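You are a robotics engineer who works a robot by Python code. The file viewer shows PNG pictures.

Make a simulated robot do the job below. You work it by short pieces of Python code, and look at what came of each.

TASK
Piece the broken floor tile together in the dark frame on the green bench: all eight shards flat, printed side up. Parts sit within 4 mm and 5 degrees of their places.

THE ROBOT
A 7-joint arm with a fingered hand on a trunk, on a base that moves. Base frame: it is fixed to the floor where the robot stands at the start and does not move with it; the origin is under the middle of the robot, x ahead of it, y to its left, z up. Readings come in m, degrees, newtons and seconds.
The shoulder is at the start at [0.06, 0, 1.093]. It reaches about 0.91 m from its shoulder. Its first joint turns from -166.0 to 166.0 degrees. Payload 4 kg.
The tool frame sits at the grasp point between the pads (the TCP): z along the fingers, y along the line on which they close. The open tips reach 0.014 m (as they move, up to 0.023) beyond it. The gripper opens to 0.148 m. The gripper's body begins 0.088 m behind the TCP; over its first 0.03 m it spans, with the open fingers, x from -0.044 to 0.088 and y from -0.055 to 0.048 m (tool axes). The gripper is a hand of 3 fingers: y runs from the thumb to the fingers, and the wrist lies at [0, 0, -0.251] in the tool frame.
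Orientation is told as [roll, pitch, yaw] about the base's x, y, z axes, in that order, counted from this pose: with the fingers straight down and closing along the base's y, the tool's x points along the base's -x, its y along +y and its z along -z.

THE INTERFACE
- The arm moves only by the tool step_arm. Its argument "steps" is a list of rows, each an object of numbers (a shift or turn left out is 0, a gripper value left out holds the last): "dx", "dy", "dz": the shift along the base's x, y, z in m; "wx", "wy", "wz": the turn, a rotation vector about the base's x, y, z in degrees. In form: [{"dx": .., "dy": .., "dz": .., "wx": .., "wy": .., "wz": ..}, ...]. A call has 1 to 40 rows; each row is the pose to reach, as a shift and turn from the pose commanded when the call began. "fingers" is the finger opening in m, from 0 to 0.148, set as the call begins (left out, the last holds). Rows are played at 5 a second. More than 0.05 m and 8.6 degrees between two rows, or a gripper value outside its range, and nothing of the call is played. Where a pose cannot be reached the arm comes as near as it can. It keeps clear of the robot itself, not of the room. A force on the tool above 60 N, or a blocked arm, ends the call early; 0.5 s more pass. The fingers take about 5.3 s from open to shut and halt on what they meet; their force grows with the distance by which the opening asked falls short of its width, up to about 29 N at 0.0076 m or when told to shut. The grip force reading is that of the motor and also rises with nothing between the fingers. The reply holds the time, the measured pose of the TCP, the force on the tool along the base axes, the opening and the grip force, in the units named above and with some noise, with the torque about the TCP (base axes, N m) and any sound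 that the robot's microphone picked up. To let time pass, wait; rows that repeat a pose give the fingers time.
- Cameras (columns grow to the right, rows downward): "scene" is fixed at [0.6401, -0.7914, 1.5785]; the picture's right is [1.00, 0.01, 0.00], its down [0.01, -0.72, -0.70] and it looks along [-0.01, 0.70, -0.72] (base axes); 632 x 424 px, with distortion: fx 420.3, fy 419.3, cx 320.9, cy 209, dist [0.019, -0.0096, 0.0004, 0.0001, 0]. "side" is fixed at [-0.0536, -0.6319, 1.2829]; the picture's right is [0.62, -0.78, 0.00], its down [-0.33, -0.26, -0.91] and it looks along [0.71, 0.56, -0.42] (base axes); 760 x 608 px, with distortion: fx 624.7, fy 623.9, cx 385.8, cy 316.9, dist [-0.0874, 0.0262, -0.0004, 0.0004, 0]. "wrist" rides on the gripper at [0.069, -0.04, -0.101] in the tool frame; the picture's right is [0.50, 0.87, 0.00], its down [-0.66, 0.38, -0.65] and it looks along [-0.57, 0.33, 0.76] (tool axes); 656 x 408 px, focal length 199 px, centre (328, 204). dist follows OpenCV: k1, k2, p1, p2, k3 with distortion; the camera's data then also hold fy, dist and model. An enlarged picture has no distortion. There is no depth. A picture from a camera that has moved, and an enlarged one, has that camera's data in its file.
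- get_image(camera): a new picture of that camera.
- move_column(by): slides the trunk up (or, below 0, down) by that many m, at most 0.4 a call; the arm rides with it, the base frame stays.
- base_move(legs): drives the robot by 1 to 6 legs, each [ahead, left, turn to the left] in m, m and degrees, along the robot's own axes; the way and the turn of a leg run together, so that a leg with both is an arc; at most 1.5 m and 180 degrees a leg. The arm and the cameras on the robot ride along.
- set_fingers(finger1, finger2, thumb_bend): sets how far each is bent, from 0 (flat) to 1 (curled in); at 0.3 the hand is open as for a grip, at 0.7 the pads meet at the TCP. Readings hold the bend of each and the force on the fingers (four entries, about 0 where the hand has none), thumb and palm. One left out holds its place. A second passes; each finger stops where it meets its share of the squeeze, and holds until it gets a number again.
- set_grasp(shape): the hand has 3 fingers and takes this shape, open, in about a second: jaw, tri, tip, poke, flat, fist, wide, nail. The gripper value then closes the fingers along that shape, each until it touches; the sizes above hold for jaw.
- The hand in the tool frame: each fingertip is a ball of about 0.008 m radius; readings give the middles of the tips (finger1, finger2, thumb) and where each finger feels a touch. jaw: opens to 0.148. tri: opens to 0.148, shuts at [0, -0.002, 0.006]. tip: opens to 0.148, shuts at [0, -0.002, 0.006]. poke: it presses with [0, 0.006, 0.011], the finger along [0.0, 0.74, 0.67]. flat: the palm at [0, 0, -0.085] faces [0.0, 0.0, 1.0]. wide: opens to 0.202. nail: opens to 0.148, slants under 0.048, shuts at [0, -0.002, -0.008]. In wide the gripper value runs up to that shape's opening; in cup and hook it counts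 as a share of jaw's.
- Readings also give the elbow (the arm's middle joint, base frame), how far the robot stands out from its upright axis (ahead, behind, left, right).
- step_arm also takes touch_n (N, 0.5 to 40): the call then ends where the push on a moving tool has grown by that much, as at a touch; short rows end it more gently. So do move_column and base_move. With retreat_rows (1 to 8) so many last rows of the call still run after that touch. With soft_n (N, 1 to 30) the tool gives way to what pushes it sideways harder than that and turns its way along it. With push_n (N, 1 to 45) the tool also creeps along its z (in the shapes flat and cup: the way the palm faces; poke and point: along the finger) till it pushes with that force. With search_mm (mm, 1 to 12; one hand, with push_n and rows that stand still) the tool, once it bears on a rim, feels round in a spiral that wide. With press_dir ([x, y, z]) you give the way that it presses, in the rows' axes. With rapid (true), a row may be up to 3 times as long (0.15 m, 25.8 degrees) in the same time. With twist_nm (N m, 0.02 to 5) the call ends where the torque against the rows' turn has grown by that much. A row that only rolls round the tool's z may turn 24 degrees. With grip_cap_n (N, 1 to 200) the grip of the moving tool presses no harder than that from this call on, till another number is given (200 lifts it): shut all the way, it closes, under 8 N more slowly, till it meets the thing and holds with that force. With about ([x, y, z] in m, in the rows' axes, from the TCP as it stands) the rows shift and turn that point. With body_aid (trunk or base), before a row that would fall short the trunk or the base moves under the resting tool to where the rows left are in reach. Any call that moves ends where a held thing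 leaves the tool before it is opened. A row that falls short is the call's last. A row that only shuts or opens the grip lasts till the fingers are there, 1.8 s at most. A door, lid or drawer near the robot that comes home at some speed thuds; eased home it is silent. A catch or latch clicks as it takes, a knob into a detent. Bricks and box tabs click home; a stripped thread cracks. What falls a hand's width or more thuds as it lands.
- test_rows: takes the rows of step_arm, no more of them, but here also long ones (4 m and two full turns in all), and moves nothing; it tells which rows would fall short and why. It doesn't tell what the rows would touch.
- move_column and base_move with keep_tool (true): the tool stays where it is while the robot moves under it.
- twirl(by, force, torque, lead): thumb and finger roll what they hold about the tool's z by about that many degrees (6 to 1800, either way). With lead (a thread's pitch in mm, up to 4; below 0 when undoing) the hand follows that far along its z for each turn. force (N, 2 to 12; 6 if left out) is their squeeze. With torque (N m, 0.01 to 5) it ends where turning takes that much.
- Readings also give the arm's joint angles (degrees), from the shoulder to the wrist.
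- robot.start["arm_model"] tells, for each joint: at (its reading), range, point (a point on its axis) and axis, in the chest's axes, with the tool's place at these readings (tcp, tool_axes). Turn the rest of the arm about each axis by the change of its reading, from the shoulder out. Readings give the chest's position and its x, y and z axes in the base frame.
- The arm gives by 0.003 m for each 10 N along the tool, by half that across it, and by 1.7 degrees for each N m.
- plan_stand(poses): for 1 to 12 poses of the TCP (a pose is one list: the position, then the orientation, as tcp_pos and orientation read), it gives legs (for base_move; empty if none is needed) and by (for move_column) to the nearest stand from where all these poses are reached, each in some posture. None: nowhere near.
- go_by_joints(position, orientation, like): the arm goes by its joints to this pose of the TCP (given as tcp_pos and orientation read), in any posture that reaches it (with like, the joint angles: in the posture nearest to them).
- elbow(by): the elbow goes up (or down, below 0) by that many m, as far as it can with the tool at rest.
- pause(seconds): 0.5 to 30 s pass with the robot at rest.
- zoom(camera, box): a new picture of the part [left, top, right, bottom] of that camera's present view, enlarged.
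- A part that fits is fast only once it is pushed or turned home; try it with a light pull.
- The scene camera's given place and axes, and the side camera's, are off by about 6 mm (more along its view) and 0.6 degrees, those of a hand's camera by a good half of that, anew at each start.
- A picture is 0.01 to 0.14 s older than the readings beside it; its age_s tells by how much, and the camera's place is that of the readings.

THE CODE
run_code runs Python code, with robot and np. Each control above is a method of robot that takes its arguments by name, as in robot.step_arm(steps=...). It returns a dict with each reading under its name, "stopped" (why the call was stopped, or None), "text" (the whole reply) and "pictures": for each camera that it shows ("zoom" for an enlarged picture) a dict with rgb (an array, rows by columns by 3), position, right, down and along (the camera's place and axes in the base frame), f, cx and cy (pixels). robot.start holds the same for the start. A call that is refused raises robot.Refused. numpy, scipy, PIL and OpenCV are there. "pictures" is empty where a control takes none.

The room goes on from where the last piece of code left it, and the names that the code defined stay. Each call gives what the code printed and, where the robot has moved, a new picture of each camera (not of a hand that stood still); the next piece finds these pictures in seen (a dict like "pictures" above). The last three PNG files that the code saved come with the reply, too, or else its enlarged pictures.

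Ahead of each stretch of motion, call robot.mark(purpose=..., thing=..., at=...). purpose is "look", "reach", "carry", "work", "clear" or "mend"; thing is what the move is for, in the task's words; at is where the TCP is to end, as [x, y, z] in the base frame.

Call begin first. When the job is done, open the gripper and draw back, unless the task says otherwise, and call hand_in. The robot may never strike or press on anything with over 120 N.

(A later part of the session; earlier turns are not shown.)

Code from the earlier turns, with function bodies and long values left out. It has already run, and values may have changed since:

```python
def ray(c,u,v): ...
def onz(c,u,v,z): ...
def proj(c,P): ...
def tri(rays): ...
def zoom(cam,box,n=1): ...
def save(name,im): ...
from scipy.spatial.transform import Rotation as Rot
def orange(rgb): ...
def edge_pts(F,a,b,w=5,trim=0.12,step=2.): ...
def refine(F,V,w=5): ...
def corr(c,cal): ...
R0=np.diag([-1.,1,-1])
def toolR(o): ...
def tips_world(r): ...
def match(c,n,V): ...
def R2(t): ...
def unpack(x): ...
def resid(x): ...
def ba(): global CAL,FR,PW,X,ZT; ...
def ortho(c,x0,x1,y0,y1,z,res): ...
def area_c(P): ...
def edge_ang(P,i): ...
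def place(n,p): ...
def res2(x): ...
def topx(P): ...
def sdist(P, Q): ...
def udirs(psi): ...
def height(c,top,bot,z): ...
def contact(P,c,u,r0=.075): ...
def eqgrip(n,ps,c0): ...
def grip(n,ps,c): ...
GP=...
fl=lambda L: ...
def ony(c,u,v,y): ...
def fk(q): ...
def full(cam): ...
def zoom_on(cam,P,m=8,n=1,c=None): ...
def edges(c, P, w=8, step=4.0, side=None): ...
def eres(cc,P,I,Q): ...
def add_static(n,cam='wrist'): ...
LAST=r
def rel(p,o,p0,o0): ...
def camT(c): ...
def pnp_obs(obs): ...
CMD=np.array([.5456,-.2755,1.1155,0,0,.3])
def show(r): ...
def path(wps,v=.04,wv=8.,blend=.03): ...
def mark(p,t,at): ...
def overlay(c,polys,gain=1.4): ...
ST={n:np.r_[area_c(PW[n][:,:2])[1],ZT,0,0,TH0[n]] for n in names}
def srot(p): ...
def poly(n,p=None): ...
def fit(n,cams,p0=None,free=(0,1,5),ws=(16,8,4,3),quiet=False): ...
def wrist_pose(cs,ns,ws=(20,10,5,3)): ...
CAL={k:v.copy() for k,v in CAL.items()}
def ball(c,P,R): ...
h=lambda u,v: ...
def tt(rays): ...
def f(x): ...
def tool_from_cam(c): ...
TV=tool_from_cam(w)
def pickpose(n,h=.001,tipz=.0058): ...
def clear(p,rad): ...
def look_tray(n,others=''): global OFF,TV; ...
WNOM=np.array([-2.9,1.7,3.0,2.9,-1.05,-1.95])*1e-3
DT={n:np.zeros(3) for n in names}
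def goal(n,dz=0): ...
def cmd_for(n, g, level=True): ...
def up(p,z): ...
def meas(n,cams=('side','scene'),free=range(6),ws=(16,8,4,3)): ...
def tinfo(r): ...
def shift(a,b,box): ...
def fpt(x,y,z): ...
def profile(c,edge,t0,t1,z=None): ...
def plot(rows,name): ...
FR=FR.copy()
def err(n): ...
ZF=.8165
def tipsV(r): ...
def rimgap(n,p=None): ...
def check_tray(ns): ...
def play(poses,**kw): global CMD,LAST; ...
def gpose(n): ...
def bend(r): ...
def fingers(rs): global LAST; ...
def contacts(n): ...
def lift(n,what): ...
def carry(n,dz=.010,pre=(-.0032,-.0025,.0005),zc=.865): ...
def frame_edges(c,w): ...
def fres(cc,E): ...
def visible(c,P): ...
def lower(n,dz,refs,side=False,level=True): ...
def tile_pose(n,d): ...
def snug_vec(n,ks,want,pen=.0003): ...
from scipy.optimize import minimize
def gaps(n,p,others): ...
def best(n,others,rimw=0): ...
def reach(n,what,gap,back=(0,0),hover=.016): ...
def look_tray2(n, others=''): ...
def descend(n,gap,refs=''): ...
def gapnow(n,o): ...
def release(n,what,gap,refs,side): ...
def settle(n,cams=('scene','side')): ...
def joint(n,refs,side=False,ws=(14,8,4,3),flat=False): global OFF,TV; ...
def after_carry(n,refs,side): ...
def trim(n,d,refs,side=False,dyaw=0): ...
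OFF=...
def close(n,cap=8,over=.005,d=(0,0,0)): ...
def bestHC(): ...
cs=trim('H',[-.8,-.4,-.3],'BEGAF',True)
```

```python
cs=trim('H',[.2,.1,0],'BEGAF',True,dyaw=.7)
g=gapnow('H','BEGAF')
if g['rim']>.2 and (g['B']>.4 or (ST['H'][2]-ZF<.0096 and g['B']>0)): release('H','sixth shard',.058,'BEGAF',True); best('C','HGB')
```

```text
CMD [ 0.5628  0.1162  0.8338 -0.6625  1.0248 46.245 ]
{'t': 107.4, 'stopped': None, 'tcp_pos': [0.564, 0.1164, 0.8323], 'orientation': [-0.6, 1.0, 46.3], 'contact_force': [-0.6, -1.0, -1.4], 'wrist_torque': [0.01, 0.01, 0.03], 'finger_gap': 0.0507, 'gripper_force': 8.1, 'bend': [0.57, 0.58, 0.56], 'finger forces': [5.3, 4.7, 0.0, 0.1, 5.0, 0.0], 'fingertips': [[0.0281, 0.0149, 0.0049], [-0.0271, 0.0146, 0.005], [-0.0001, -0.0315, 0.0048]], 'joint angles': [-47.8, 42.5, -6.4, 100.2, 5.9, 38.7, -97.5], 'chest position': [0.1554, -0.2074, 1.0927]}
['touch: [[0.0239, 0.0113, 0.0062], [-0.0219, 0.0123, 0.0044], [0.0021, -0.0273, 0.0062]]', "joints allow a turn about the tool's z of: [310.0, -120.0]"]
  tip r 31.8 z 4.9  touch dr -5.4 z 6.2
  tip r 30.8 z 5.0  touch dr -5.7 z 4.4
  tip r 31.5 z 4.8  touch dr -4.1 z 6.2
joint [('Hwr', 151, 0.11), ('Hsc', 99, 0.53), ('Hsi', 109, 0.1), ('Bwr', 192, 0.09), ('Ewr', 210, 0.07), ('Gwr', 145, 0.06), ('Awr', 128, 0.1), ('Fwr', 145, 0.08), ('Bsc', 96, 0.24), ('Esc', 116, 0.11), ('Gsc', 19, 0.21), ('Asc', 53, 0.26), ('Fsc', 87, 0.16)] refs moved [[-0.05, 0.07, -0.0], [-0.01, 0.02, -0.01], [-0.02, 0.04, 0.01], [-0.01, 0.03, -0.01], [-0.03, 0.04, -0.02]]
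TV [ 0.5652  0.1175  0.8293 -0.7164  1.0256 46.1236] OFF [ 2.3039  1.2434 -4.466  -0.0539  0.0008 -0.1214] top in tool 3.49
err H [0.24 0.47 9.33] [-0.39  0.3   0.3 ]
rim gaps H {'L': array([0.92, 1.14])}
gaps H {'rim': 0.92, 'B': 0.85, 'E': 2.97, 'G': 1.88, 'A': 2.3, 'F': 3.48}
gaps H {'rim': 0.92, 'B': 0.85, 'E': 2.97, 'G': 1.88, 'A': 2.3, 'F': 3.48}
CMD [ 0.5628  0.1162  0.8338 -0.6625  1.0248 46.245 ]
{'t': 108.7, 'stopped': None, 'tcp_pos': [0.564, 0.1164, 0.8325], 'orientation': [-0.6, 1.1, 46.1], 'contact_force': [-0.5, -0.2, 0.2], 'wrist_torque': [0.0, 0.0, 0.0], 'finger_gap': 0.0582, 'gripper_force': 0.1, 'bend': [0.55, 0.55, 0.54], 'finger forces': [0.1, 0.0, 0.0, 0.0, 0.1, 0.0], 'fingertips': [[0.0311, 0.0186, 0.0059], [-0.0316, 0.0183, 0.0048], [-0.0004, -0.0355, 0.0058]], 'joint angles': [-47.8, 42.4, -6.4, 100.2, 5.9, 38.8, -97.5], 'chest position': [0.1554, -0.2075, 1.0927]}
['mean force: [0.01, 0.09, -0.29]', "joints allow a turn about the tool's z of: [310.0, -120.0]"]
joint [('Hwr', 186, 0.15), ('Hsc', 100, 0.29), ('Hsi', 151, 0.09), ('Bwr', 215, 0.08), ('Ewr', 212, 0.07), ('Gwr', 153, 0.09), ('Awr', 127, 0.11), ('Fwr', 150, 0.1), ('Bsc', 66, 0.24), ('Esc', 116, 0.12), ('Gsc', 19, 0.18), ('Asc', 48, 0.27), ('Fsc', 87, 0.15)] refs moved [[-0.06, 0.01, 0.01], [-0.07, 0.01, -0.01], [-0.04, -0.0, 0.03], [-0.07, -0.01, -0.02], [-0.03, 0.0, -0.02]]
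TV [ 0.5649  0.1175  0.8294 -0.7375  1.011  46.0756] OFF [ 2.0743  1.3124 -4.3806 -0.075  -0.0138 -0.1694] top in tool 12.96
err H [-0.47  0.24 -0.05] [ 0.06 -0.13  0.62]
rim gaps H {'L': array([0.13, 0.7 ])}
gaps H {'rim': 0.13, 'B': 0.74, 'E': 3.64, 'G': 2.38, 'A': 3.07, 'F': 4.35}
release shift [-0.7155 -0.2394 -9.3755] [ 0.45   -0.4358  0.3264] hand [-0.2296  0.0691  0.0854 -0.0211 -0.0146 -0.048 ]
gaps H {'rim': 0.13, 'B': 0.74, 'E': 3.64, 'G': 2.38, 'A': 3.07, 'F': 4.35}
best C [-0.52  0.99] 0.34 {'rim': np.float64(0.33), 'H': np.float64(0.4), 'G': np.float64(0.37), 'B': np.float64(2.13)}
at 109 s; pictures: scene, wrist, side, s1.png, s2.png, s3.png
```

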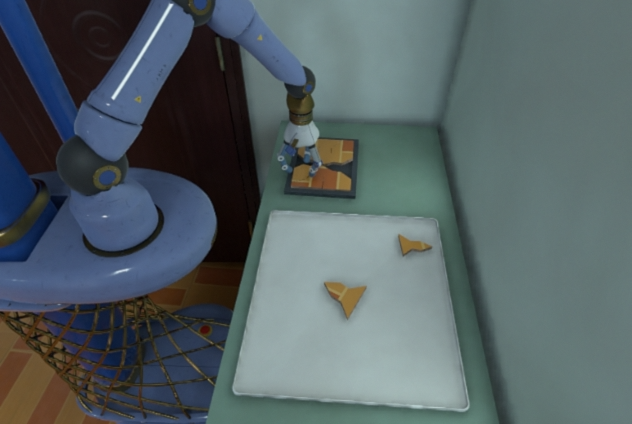

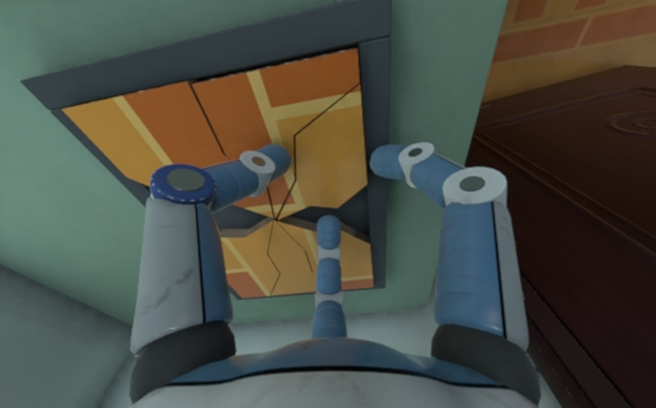

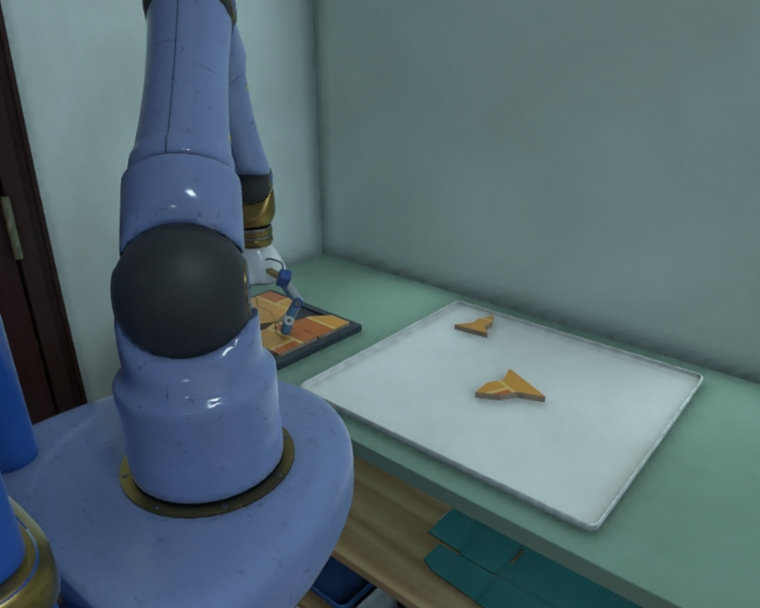

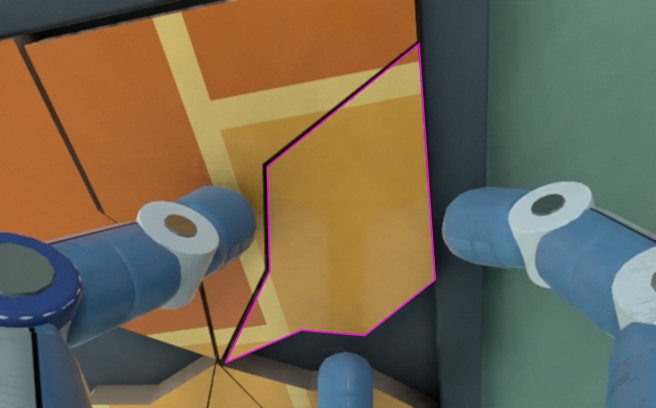

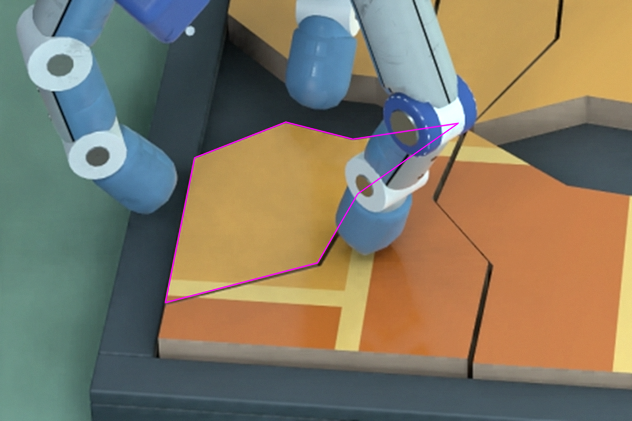

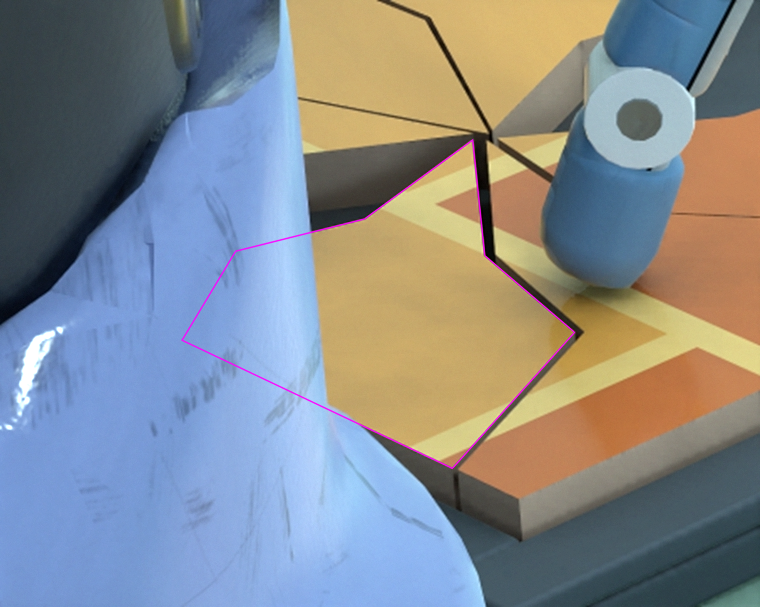

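```python
ST['H'][2:5]=[ZF,0,0]
def totile(P): return (np.atleast_2d(P)[:,:2]-FR[:2])@R2(FR[2])*1e3
Q=tipsV(LAST); print(totile(Q),(Q[:,2]-ZF)*1e3)
ft=np.c_[np.array([[.866,.5],[-.866,.5],[0,-1]])*.0365,np.full(3,.0056)]
u1=np.r_[udirs(np.radians(TV[5]))[0],0]
for sg in (1,-1):
    Rn=Rot.from_rotvec(sg*np.radians(8)*u1).as_matrix()@toolR([0,0,TV[5]]); Qn=ft@Rn.T
    if Qn[1,2]<Qn[2,2]: break
tip=fpt(np.array([-.046]),np.array([-.008]),ZF+.0018)[0]; pn=tip-Qn[1]
on=Rot.from_matrix(Rn@R0.T).as_euler('xyz',degrees=True); print(on,totile(pn+Qn),((pn+Qn)[:,2]-ZF)*1e3,sdist(poly('H')[:,:2],tip[:2])[0],sdist(poly('G')[:,:2],tip[:2])[0])
tg=np.r_[pn,on]-OFF*[1,1,1,0,0,1]; dv=np.r_[R2(FR[2])@[0,-1],0,0,0,0]
mark('work','sixth shard',tg+dv*.009)
b0=CMD.copy()
r=play([b0+(tg-b0)*k+[0,0,h,0,0,0] for k,h in ((.2,.001),(.55,.001),(.85,.0005),(1,0))]+[tg+dv*d for d in (.0025,.0045,.006,.0072,.0082)],touch_n=3)
DT['H']*=0;DT['B']*=0
def refit(ns,cams=('scene','side')):
    for n in ns:
        ST[n]=fit(n,[zoom_on(c,poly(n),12,n=2) for c in cams],ws=(10,6,4,3),quiet=True); err(n); rimgap(n)
refit('BH'); cs=joint('H','BEGAF',True,ws=(10,6,4,3)); best('C','HGB')
save('s1.png',overlay(zoom('wrist',[130,20,450,280]),[poly(m) for m in 'HBEG'],1.6)); save('s2.png',overlay(cs[1],[poly(m) for m in 'HB'],1.8))
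```

```text
[[-90.3479 -52.6971]
 [-49.7345  -4.9149]
 [-28.6748 -63.441 ]] [7.3173 7.3146 7.5577]
[-6.9394  3.9902 45.8336] [[-86.8269 -56.0659]
 [-46.      -8.    ]
 [-24.6925 -66.8665]] [ 6.1991  1.8    10.5984] [0.0104] [0.0161]
CMD [ 0.5655  0.1057  0.8326 -6.9394  3.9902 46.0029]
{'t': 110.9, 'stopped': None, 'tcp_pos': [0.5662, 0.1052, 0.8315], 'orientation': [-6.9, 3.8, 45.9], 'contact_force': [0.1, 0.6, 0.7], 'wrist_torque': [0.06, 0.0, 0.03], 'finger_gap': 0.0586, 'gripper_force': 0.1, 'bend': [0.55, 0.54, 0.54], 'finger forces': [0.0, 0.8, 0.1, 0.0, 0.0, 0.0], 'fingertips': [[0.0311, 0.0186, 0.0059], [-0.0329, 0.0184, 0.0059], [-0.0004, -0.0355, 0.0058]], 'joint angles': [-54.3, 43.9, -12.4, 98.9, 2.5, 41.5, -92.7], 'chest position': [0.1554, -0.2074, 1.0927]}
['touch: [-, [-0.027, 0.0169, 0.0097], -]', "joints allow a turn about the tool's z of: [310.0, -120.0]"]
  tip r 37.7 z 5.9  touch dr -5.8 z 9.7
err B [ 0.38 -0.99  0.  ] [0.  0.  0.4]
rim gaps B {'L': array([1.66, 1.65]), 'B': array([-0.3 ,  0.31])}
err H [-1.36 -2.62  0.  ] [ 0.   0.  -0.4]
rim gaps H {'L': array([-0.02, -0.56])}
joint [('Hwr', 112, 0.17), ('Hsc', 86, 0.37), ('Hsi', 99, 0.11), ('Bwr', 109, 0.1), ('Ewr', 192, 0.05), ('Gwr', 141, 0.06), ('Awr', 109, 0.11), ('Fwr', 158, 0.1), ('Bsc', 49, 0.15), ('Esc', 101, 0.11), ('Gsc', 22, 0.18), ('Asc', 51, 0.26), ('Fsc', 88, 0.15)] refs moved [[0.02, 0.24, 0.01], [0.1, -0.05, -0.0], [-0.03, 0.05, 0.01], [-0.0, 0.01, -0.02], [0.02, 0.01, -0.0]]
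TV [ 0.5678  0.1063  0.8284 -7.0287  3.6851 45.8487] OFF [ 2.3523  0.6291 -4.2167 -0.0893 -0.3051 -0.1542] top in tool 11.99
err H [-1.25 -2.49 -0.08] [ 0.01 -0.13 -0.46]
rim gaps H {'L': array([ 0.09, -0.51])}
gaps H {'rim': -0.51, 'B': -0.09, 'E': 2.29, 'G': 6.19, 'A': 5.21, 'F': 6.3}
best C [ 0.3  -0.63] 0.29 {'rim': np.float64(1.19), 'H': np.float64(1.28), 'G': np.float64(1.22), 'B': np.float64(1.53)}
at 111 s; pictures: scene, wrist, side, s1.png, s2.png
```

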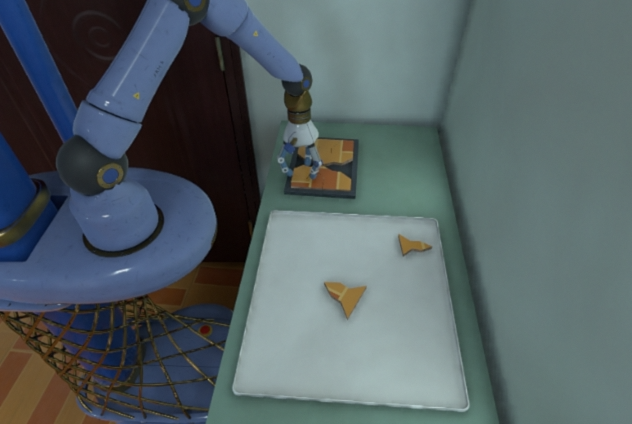

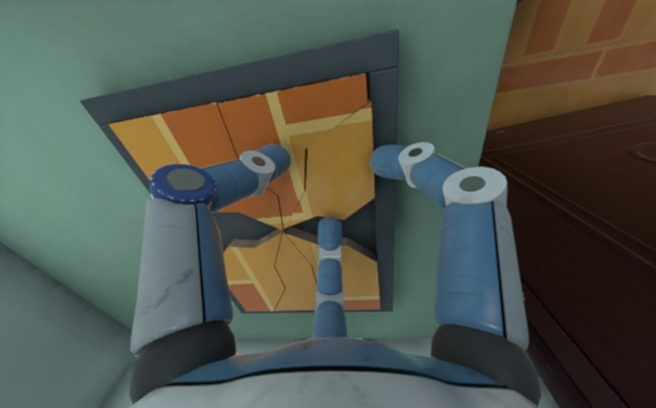

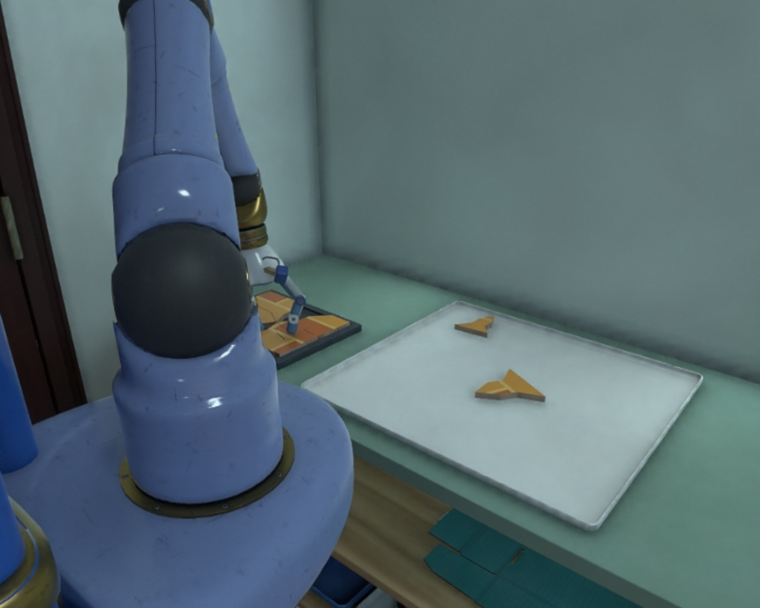

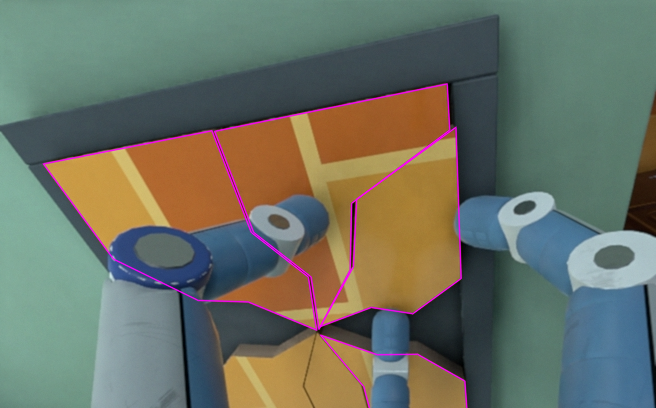

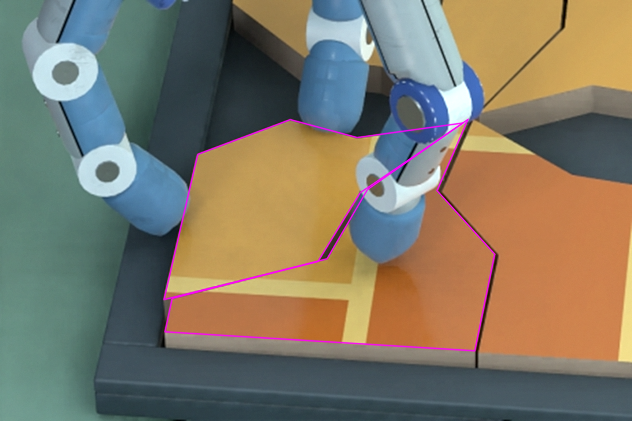

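```python
sv=ST['H'].copy()
for d in ([-.0001,-.0018,0],[.0003,-.0016,0]):
    ST['H']=tile_pose('H',d); gapnow('H','BE'); best('C','HGB')
ST['H']=sv
Q=tipsV(LAST); print(totile(Q),(Q[:,2]-ZF)*1e3)
best('D','FEBHA')
```

```text
gaps H {'rim': 0.84, 'B': 0.06, 'E': 1.82}
best C [ 0.3  -0.59] 0.31 {'rim': np.float64(1.18), 'H': np.float64(1.33), 'G': np.float64(1.21), 'B': np.float64(1.58)}
gaps H {'rim': 1.24, 'B': -0.07, 'E': 1.46}
best C [ 0.33 -0.6 ] 0.35 {'rim': np.float64(1.18), 'H': np.float64(1.36), 'G': np.float64(1.22), 'B': np.float64(1.59)}
[[-86.3952 -64.3529]
 [-44.9091 -15.7914]
 [-24.8485 -74.801 ]] [ 5.7927  1.7036 10.4734]
best D [ 0.26 -0.24] 0.13 {'rim': np.float64(0.71), 'F': np.float64(0.92), 'E': np.float64(0.88), 'B': np.float64(2.29), 'H': np.float64(4.41), 'A': np.float64(0.96)}
at 111 s; pictures: none, as the robot has not moved
```

```python
def tv(x,y,z=0): return np.r_[R2(FR[2])@[x*1e-3,y*1e-3],z*1e-3,0,0,0]
b0=CMD.copy(); mark('work','sixth shard',b0+tv(2.2,3.5,-2.3))
r=play([b0+tv(-1,2.5,-.8),b0+tv(-.8,3,-2.3),b0+tv(.5,3.2,-2.3),b0+tv(1.5,3.4,-2.3),b0+tv(2.2,3.5,-2.3)],touch_n=3)
refit('H'); cs=joint('H','BEGAF',True,ws=(10,6,4,3)); best('C','HGB'); err('B')
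save('s1.png',overlay(zoom('wrist',[130,20,450,280]),[poly(m) for m in 'HBEG'],1.6))
```

```text
CMD [ 0.5679  0.109   0.8303 -6.9394  3.9902 46.0029]
{'t': 112.3, 'stopped': None, 'tcp_pos': [0.5674, 0.1085, 0.8307], 'orientation': [-6.9, 3.8, 45.9], 'contact_force': [-0.4, -0.5, 0.5], 'wrist_torque': [0.01, 0.01, 0.01], 'finger_gap': 0.0584, 'gripper_force': 0.1, 'bend': [0.55, 0.54, 0.54], 'finger forces': [0.1, 0.1, 0.1, 0.0, 0.1, 0.0], 'fingertips': [[0.0319, 0.0177, 0.0062], [-0.0318, 0.0186, 0.0056], [-0.0004, -0.0355, 0.0058]], 'joint angles': [-54.3, 44.6, -12.2, 97.8, 2.4, 42.1, -92.5], 'chest position': [0.1554, -0.2075, 1.0927]}
["joints allow a turn about the tool's z of: [310.0, -120.0]"]
err H [-1.27 -2.5  -0.08] [ 0.01 -0.13 -0.49]
rim gaps H {'L': array([ 0.08, -0.55])}
joint [('Hwr', 113, 0.17), ('Hsc', 82, 0.19), ('Hsi', 104, 0.09), ('Bwr', 112, 0.06), ('Ewr', 194, 0.05), ('Gwr', 142, 0.08), ('Awr', 113, 0.1), ('Fwr', 160, 0.09), ('Bsc', 49, 0.09), ('Esc', 103, 0.13), ('Gsc', 21, 0.13), ('Asc', 46, 0.24), ('Fsc', 89, 0.16)] refs moved [[0.01, -0.05, -0.0], [0.0, -0.02, 0.0], [0.01, -0.02, 0.01], [0.02, 0.01, -0.0], [-0.0, 0.01, -0.0]]
TV [ 0.5695  0.1098  0.827  -7.0473  3.7639 45.8415] OFF [ 1.6559  0.7685 -3.3587 -0.1078 -0.2263 -0.1615] top in tool 10.58
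err H [-1.2  -2.42 -0.11] [-0.01 -0.16 -0.49]
rim gaps H {'L': array([ 0.14, -0.49])}
gaps H {'rim': -0.49, 'B': -0.06, 'E': 2.23, 'G': 6.13, 'A': 5.16, 'F': 6.22}
best C [ 0.29 -0.63] 0.26 {'rim': np.float64(1.19), 'H': np.float64(1.27), 'G': np.float64(1.21), 'B': np.float64(1.56)}
err B [ 0.41 -0.81  0.  ] [0.  0.  0.4]
at 112 s; pictures: scene, wrist, side, s1.png
```

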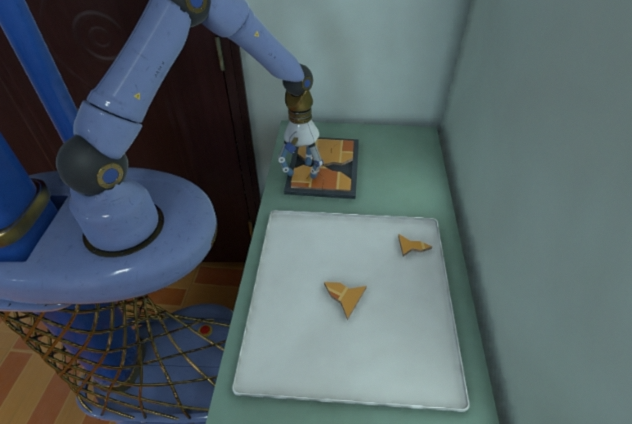

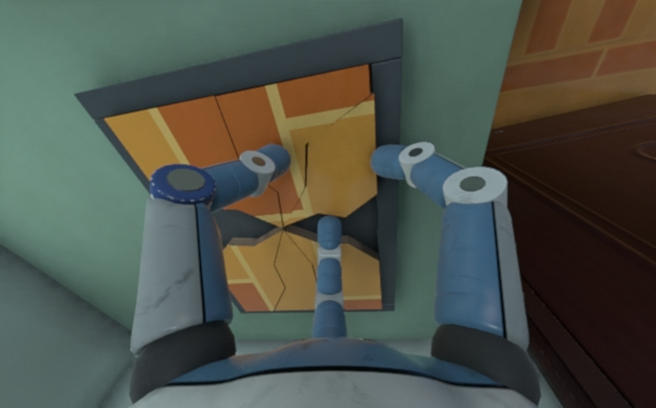

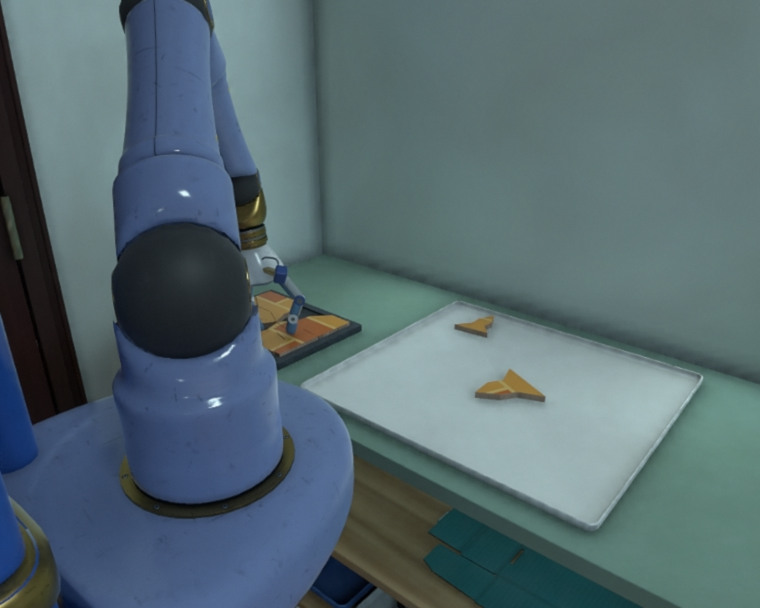

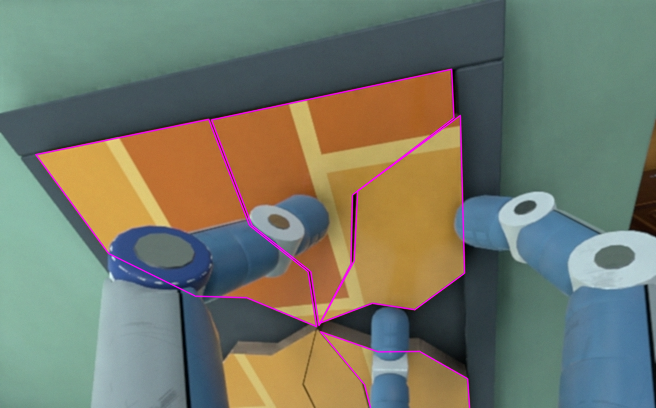

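```python
Q=tipsV(LAST); print(totile(Q),(Q[:,2]-ZF)*1e3)
b0=CMD.copy(); mark('work','sixth shard',b0+tv(2.2,.6,-.8))
r=play([b0+tv(.8,.2,-.7),b0+tv(1.6,.4,-.8),b0+tv(2.2,.6,-.8)],touch_n=3)
refit('H'); cs=joint('H','BEGAF',True,ws=(10,6,4,3)); best('C','HGB'); err('B')
save('s1.png',overlay(zoom('wrist',[130,20,450,280]),[poly(m) for m in 'HBEG'],1.6))
```

```text
[[-84.7203 -61.9841]
 [-44.2942 -12.883 ]
 [-23.356  -71.213 ]] [4.2539 0.5563 9.0426]
CMD [ 0.5701  0.1095  0.8295 -6.9394  3.9902 46.0029]
{'t': 113.3, 'stopped': None, 'tcp_pos': [0.5703, 0.1089, 0.8309], 'orientation': [-6.9, 3.9, 45.9], 'contact_force': [-0.9, 0.3, 1.1], 'wrist_torque': [0.0, 0.04, -0.01], 'finger_gap': 0.059, 'gripper_force': 0.0, 'bend': [0.54, 0.54, 0.54], 'finger forces': [1.3, 0.0, 0.1, 0.0, 0.1, 0.0], 'fingertips': [[0.0317, 0.0193, 0.0065], [-0.0315, 0.0193, 0.0063], [-0.0004, -0.0355, 0.0058]], 'joint angles': [-54.0, 45.0, -12.1, 97.2, 2.4, 42.3, -92.7], 'chest position': [0.1554, -0.2075, 1.0927]}
['touch: [[0.0294, 0.0154, 0.0125], -, -]', "joints allow a turn about the tool's z of: [310.0, -120.0]"]
  tip r 37.1 z 6.5  touch dr -3.9 z 12.5
err H [-0.33 -2.03 -0.11] [-0.01 -0.16 -0.08]
rim gaps H {'L': array([0.87, 0.68])}
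joint [('Hwr', 89, 0.25), ('Hsc', 80, 0.24), ('Hsi', 100, 0.09), ('Bwr', 85, 0.06), ('Ewr', 196, 0.06), ('Gwr', 132, 0.07), ('Awr', 102, 0.1), ('Fwr', 162, 0.08), ('Bsc', 43, 0.09), ('Esc', 101, 0.12), ('Gsc', 21, 0.19), ('Asc', 45, 0.22), ('Fsc', 87, 0.16)] refs moved [[0.02, -0.03, -0.03], [0.03, -0.03, -0.01], [-0.0, 0.05, -0.01], [0.01, 0.01, 0.0], [0.0, 0.0, 0.0]]
TV [ 0.572   0.1103  0.8263 -7.0205  3.8248 45.8169] OFF [ 1.8942  0.8689 -3.2651 -0.0811 -0.1654 -0.186 ] top in tool 9.94
err H [-0.2  -1.83 -0.18] [-0.17 -0.35 -0.13]
rim gaps H {'L': array([1.  , 0.75])}
gaps H {'rim': 0.75, 'B': 0.01, 'E': 1.73, 'G': 5.08, 'A': 3.98, 'F': 5.03}
best C [ 0.32 -0.63] 0.28 {'rim': np.float64(1.21), 'H': np.float64(1.33), 'G': np.float64(1.23), 'B': np.float64(1.63)}
err B [ 0.44 -0.84  0.  ] [0.   0.   0.37]
at 113 s; pictures: scene, wrist, side, s1.png
```

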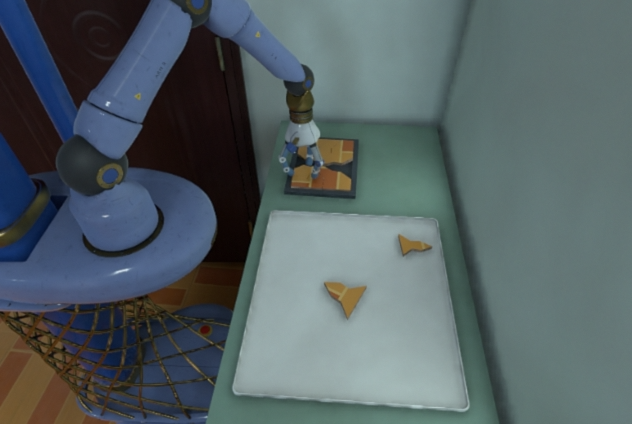

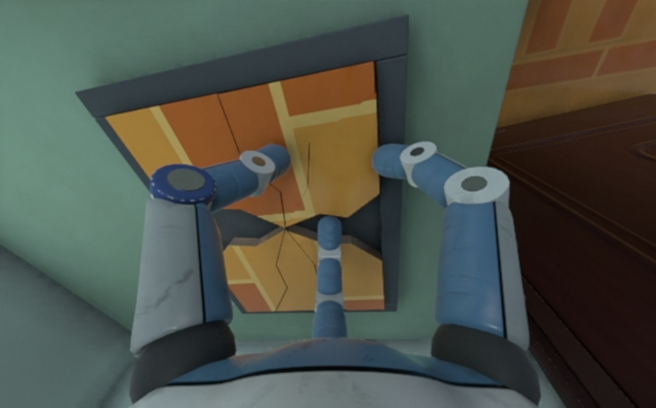

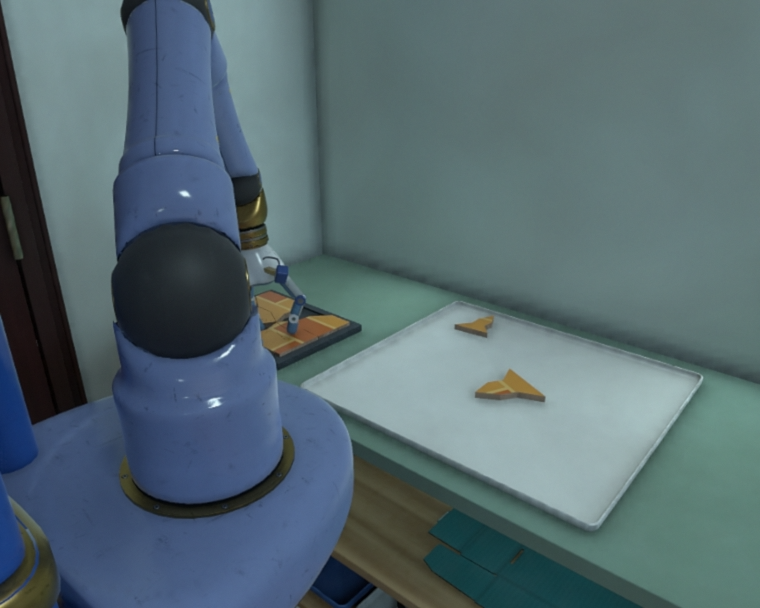

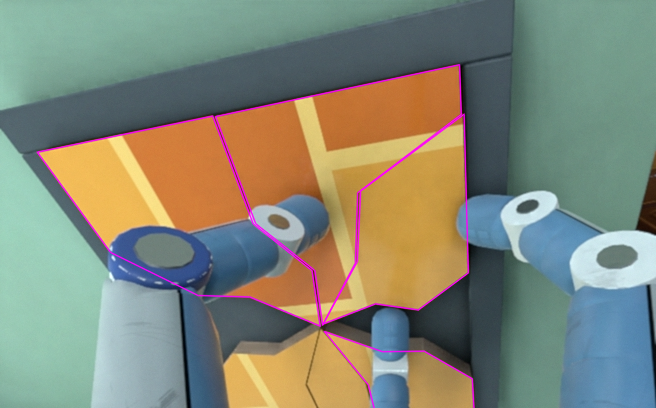

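```python
ST['H'][2:5]=[ZF,0,0]
GP['C']=eqgrip('C',27,(-11,1,20)); check_tray('C'); ZG=.8165
OFFT=np.array([.001,-.002,-.003,0.1,-.1,-.1])
r=reach('C','smallest shard',.058,back=(-.005,.001))
CAL['wrist']=WNOM.copy(); check_tray('C')
z=look_tray2('C'); save('s1.png',overlay(z,[poly('C')]))
settle('H'); settle('B')
if np.abs(OFF-OFFT)[:3].max()<.003 and np.abs(OFF[3:]).max()<.8:
    OFF=OFF*.6+OFFT*.4
    e=descend('C',.040)
    save('s2.png',overlay(zoom_on('side',poly('C'),25),[poly('C')]))
```

```text
C pos [ 838.5  -143.41  812.7 ] ang [0.  0.  4.1] n [251, 182] med 0.13 edges [0, 1, 2, 3, 4, 5, 6]
   moved [ 0.04 -0.  ]
{'C': array([16.6, 14.7, 12.8])}
CMD [ 0.8268 -0.1416  0.8355 -0.1     0.1    31.1986]
{'t': 116.4, 'stopped': None, 'tcp_pos': [0.8275, -0.1424, 0.8347], 'orientation': [-0.1, 0.1, 31.2], 'contact_force': [-0.3, -0.1, 0.2], 'wrist_torque': [0.02, 0.0, -0.01], 'finger_gap': 0.0585, 'gripper_force': 0.0, 'bend': [0.55, 0.54, 0.54], 'finger forces': [0.1, 0.0, 0.0, 0.0, 0.0, 0.0], 'fingertips': [[0.0321, 0.0181, 0.0061], [-0.0315, 0.0193, 0.0063], [-0.0004, -0.0355, 0.0058]], 'joint angles': [-11.1, 63.6, -11.7, 56.5, 11.9, 61.0, -120.9], 'chest position': [0.1559, -0.208, 1.0943]}
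["joints allow a turn about the tool's z of: [310.0, -70.0]"]
C pos [ 838.49 -143.42  812.7 ] ang [0.  0.  4.1] n [184, 118] med 0.13 edges [0, 1, 2, 3, 4, 5, 6]
   moved [-0.01 -0.01]
wrist [ -3.9561  -3.2569   5.3754 -20.8294  -5.273   -8.1225] [60] 0.08112080781540672
wrist [-4.6659  0.0672  3.3567  3.0843 -1.9773 -8.0195] [285] 0.10683192589651831
TV [ 0.8301 -0.1443  0.8324 -0.2571 -0.0081 31.1254] OFF [ 3.2417 -2.7792 -3.0589 -0.1571 -0.1081 -0.0732]
H pos [565.76 105.78 816.5 ] ang [ 0.    0.   -3.73] n [92, 131] med 0.3 edges [0, 1, 2, 4, 6]
   moved [ 0.0826 -0.1594  0.      0.      0.      5.6569]
rim gaps H {'L': array([1. , 1.1])}
B pos [591.05  74.06 816.5 ] ang [ 0.    0.   -3.46] n [99, 197] med 0.14 edges [0, 2, 4, 6, 7]
   moved [-0.0339 -0.1898  0.      0.      0.     -0.5012]
rim gaps B {'L': array([1.66, 1.66]), 'B': array([-0.28,  0.25])}
CMD [ 0.8255 -0.1411  0.8195  0.0542  0.1049 31.1883]
{'t': 117.9, 'stopped': None, 'tcp_pos': [0.8252, -0.1415, 0.8184], 'orientation': [-0.1, 0.1, 31.2], 'contact_force': [0.6, 0.6, -0.1], 'wrist_torque': [-0.01, 0.01, 0.0], 'finger_gap': 0.041, 'gripper_force': 0.0, 'bend': [0.6, 0.6, 0.59], 'finger forces': [0.1, 0.0, 0.1, 0.0, 0.0, 0.0], 'fingertips': [[0.0238, 0.0141, 0.006], [-0.0238, 0.0133, 0.0064], [0.0011, -0.0274, 0.0059]], 'joint angles': [-11.2, 64.6, -11.3, 57.4, 11.8, 59.1, -120.8], 'chest position': [0.1559, -0.2081, 1.0943]}
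["joints allow a turn about the tool's z of: [310.0, -70.0]"]
wrist [-5.5339  0.2585  4.499   0.9414 -5.0135 -8.303 ] [286] 0.1526554432044258
TV [ 0.8274 -0.1431  0.8165 -0.3611  0.002  31.0838] OFF [ 1.9089 -1.9699 -3.0322 -0.4154 -0.1029 -0.1045]
off [-0.4361  0.4976  0.0031 -0.3611  0.002  -0.0206]
contact r [19.9841 20.288  21.0563] ang [  3. -12.  10.] to vertex [25.6  2.7  3.8]
at 118 s; pictures: scene, wrist, side, s1.png, s2.png
```

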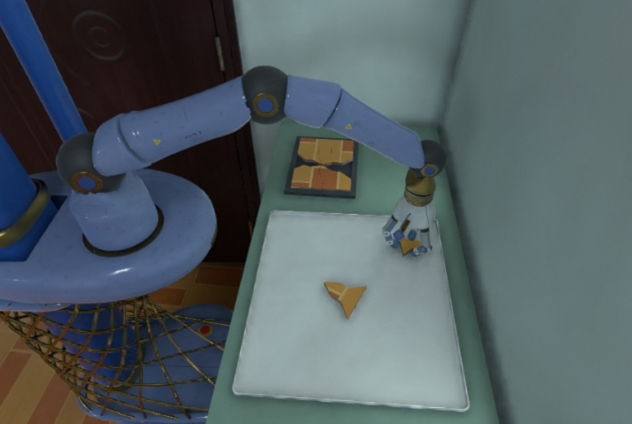

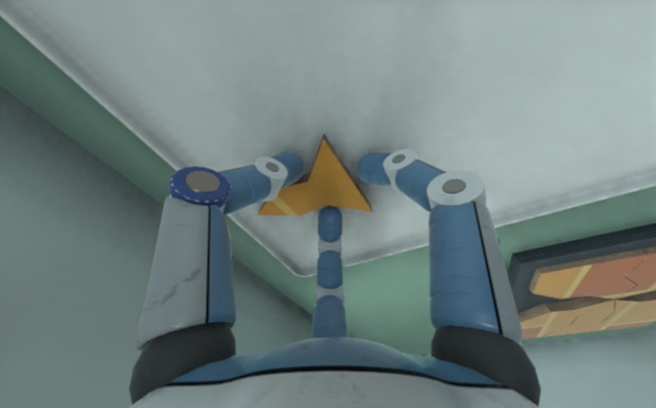

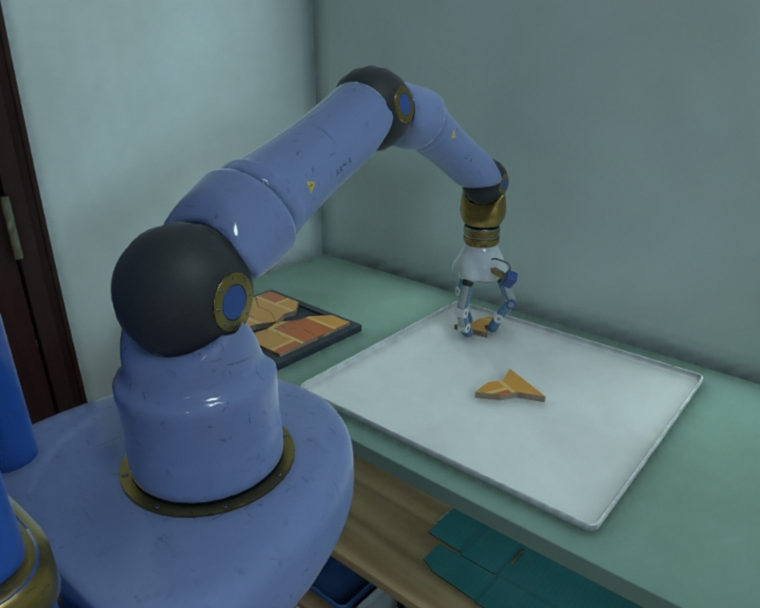

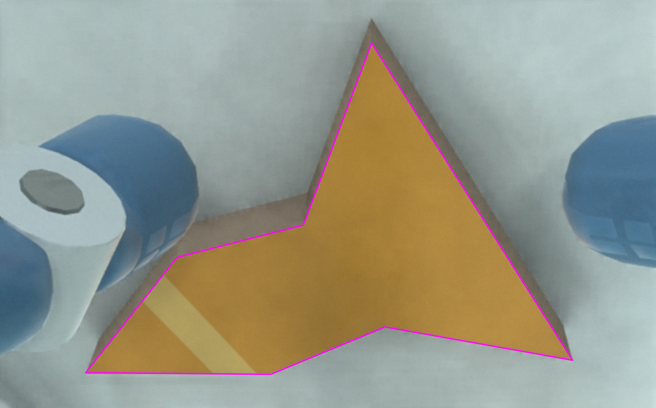

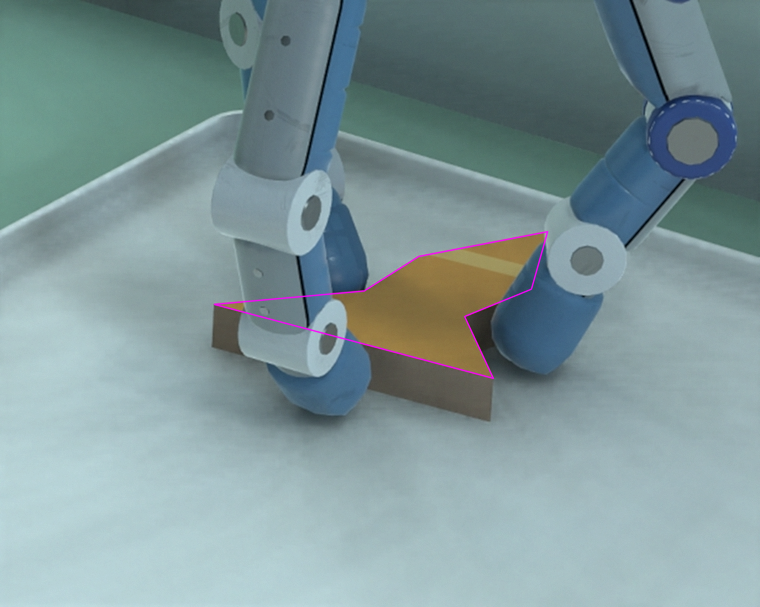

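```python
close('C',cap=6,d=(0,0,-.2))
```

```text
CMD [ 0.8255 -0.1411  0.8193  0.0542  0.1049 31.1883]
{'t': 119.0, 'stopped': None, 'tcp_pos': [0.8255, -0.1414, 0.818], 'orientation': [-0.1, 0.1, 31.2], 'contact_force': [-0.2, 1.3, 1.7], 'wrist_torque': [-0.04, 0.02, 0.01], 'finger_gap': 0.0281, 'gripper_force': 4.6, 'bend': [0.63, 0.63, 0.62], 'finger forces': [2.5, 3.4, 0.0, 0.0, 4.2, 0.0], 'fingertips': [[0.0181, 0.0117, 0.0048], [-0.018, 0.0107, 0.0049], [-0.0002, -0.0213, 0.0056]], 'joint angles': [-11.2, 64.7, -11.3, 57.3, 11.8, 59.1, -120.8], 'chest position': [0.1559, -0.2081, 1.0943]}
['mean force: [0.04, -0.18, 1.11]', 'touch: [[0.0122, 0.0083, 0.0054], [-0.0134, 0.0066, 0.0055], [-0.0007, -0.0173, 0.0083]]', "joints allow a turn about the tool's z of: [310.0, -70.0]"]
  tip r 21.6 z 4.8  touch dr -6.8 z 5.4
  tip r 20.9 z 4.9  touch dr -6.0 z 5.5
  tip r 21.3 z 5.6  touch dr -4.0 z 8.3
C pos [ 837.8  -143.49  812.82] ang [-0.25  0.15  4.03] n [111, 64] med 0.09 edges [0, 1, 2, 3, 5, 6]
moved [-0.6833 -0.0747  0.1267 -4.3313  2.6133 -1.3526]
wrist [-5.7738 -0.324   4.5907 -3.2653 -4.1275 -7.952 ] [211] 0.10371405023329366
TV [ 0.8277 -0.143   0.816  -0.22   -0.1991 31.1016] OFF [ 2.1902 -1.9128 -3.3498 -0.2743 -0.304  -0.0866]
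contact r [20.9534 19.6272 20.5005] ang [ 3. 28. 10.] to vertex [25.6  2.1  2.9]
top in tool 3.1628015648506036
at 119 s; pictures: scene, wrist, side, s1.png, s2.png
```

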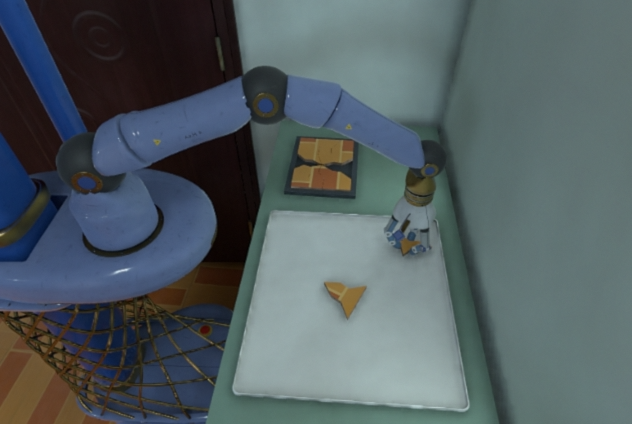

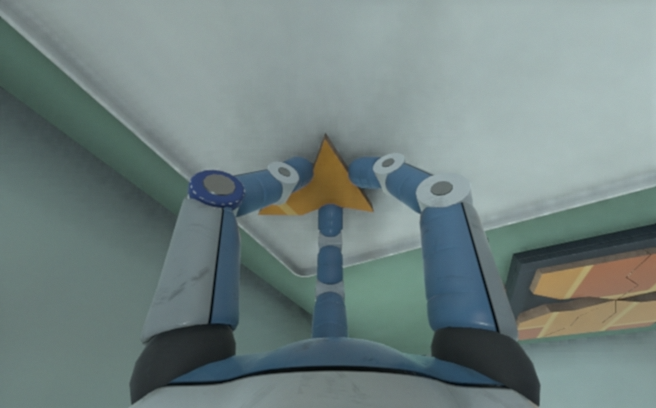

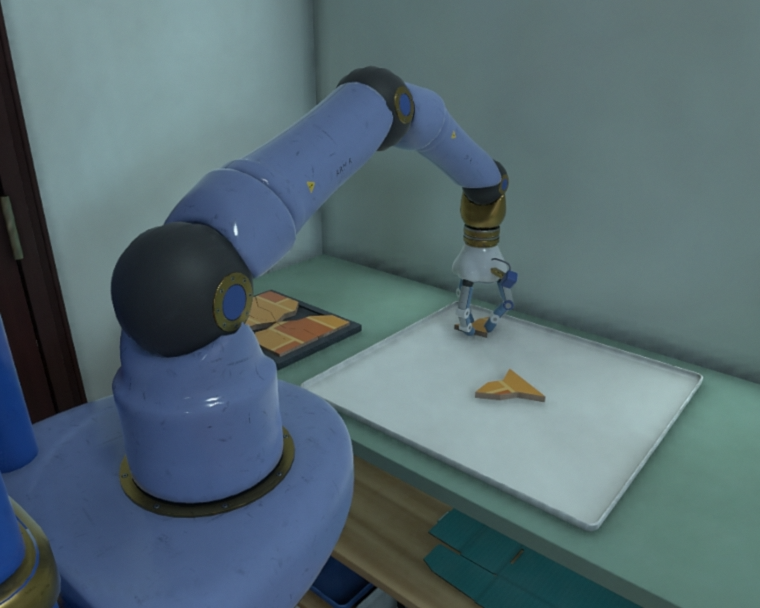

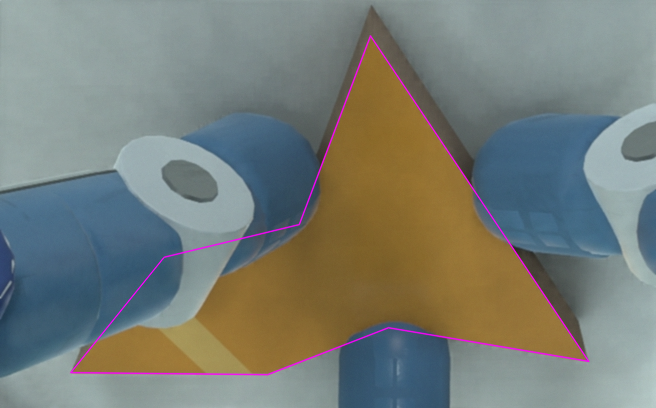

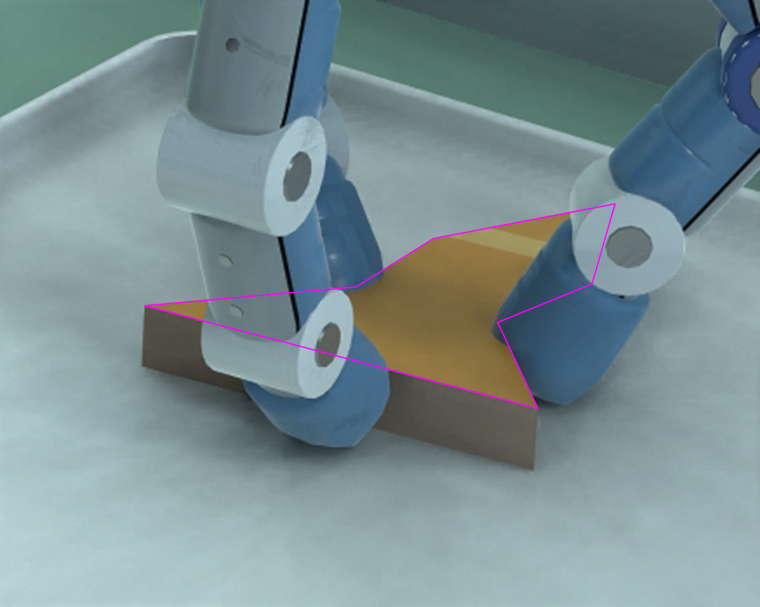

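```python
DT['C']=best('C','HGB')
if lift('C','smallest shard') and carry('C',dz=.016,pre=(0,-.0022,0)):
    cs=after_carry('C','HGBAE',False)
```

```text
best C [ 0.38 -0.72] 0.31 {'rim': np.float64(1.25), 'H': np.float64(1.44), 'G': np.float64(1.28), 'B': np.float64(1.74)}
CMD [ 0.8255 -0.1411  0.8383  0.0542  0.1049 31.1883]
{'t': 120.2, 'stopped': None, 'tcp_pos': [0.8262, -0.1422, 0.8371], 'orientation': [-0.1, 0.1, 31.2], 'contact_force': [0.5, -1.0, -0.8], 'wrist_torque': [0.02, 0.01, 0.01], 'finger_gap': 0.0282, 'gripper_force': 4.0, 'bend': [0.63, 0.63, 0.62], 'finger forces': [2.6, 3.1, 0.0, 0.1, 2.9, 0.0], 'fingertips': [[0.0184, 0.0097, 0.005], [-0.018, 0.0107, 0.0049], [-0.0002, -0.0213, 0.0056]], 'joint angles': [-11.2, 62.7, -11.3, 57.6, 11.4, 60.6, -120.6], 'chest position': [0.156, -0.208, 1.0943]}
['touch: [[0.0134, 0.0088, 0.0047], [-0.0131, 0.0065, 0.0052], [0.0004, -0.0151, 0.0063]]', "joints allow a turn about the tool's z of: [310.0, -70.0]"]
  tip r 20.8 z 5.0  touch dr -4.8 z 4.7
  tip r 20.9 z 4.9  touch dr -6.3 z 5.2
  tip r 21.3 z 5.6  touch dr -6.2 z 6.3
C pos [ 837.56 -143.94  831.58] ang [0.11 0.05 3.87] n [109, 69] med 0.17 edges [0, 1, 2, 3, 5, 6]
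lifted [-0.2397 -0.4465 18.7563  6.1732 -1.8012 -2.7557]
CMD [ 0.5573  0.1546  0.8392 -0.0601  0.1197 23.7346]
{'t': 123.3, 'stopped': None, 'tcp_pos': [0.5576, 0.1536, 0.8396], 'orientation': [0.1, 0.2, 23.9], 'contact_force': [0.5, -0.7, -0.2], 'wrist_torque': [-0.01, -0.03, 0.01], 'finger_gap': 0.0281, 'gripper_force': 4.0, 'bend': [0.63, 0.63, 0.62], 'finger forces': [2.4, 3.0, 0.0, 0.1, 3.2, 0.0], 'fingertips': [[0.0184, 0.0097, 0.005], [-0.018, 0.0107, 0.0049], [-0.0002, -0.0213, 0.0056]], 'joint angles': [-55.5, 44.4, -12.8, 95.6, 13.7, 41.7, -77.7], 'chest position': [0.1558, -0.2079, 1.0939]}
['touch: [[0.0131, 0.0065, 0.0049], [-0.0137, 0.0078, 0.005], [-0.0002, -0.0146, 0.0069]]', "joints allow a turn about the tool's z of: [280.0, -150.0]"]
  tip r 20.8 z 5.0  touch dr -6.2 z 4.9
  tip r 20.9 z 4.9  touch dr -5.2 z 5.0
  tip r 21.3 z 5.6  touch dr -6.7 z 6.9
C pos [569.46 154.3  832.5 ] ang [ 0.    0.   -3.54] n [76] med 0.19 edges [0, 2, 3, 4, 5, 6]
wrist [ -28.0764  -19.055    24.9495 -149.929   243.9884  158.8902] [43] 0.4545933972073823
wrist [ -33.4229  -23.28     25.9182 -182.8398  296.7566  192.5887] [104] 0.32176867746460913
TV [ 0.5604  0.1664  0.827  22.8776  0.6044 26.4821] OFF [  3.0826  11.7981 -12.2808  22.9377   0.4847   2.7475]
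joint [('Cwr', 87, 0.25), ('Csc', 73, 0.18), ('Hwr', 43, 0.81), ('Gwr', 42, 0.57), ('Bwr', 7, 0.68), ('Awr', 4, 0.98), ('Hsc', 54, 0.07), ('Gsc', 26, 0.22), ('Bsc', 49, 0.08), ('Asc', 52, 0.12), ('Esc', 97, 0.06)] refs moved [[-0.33, 0.04, 0.01], [-0.05, 0.0, 0.05], [-0.19, 0.11, 0.02], [0.01, 0.14, 0.02], [0.08, 0.02, 0.01]]
TV [ 0.5604  0.1667  0.8279 24.7274  0.5252 28.1615] OFF [  3.1248  12.0968 -11.3643  24.7875   0.4055   4.4269] top in tool -4.89
err C [ 0.69  1.83 16.27] [0.07 1.72 1.64]
rim gaps C {'L': array([0.81, 2.92])}
gaps C {'rim': 0.81, 'H': 1.29, 'G': -0.41, 'B': 4.33, 'A': 0.08, 'E': 4.33}
at 123 s; pictures: scene, wrist, side, s1.png, s2.png
```

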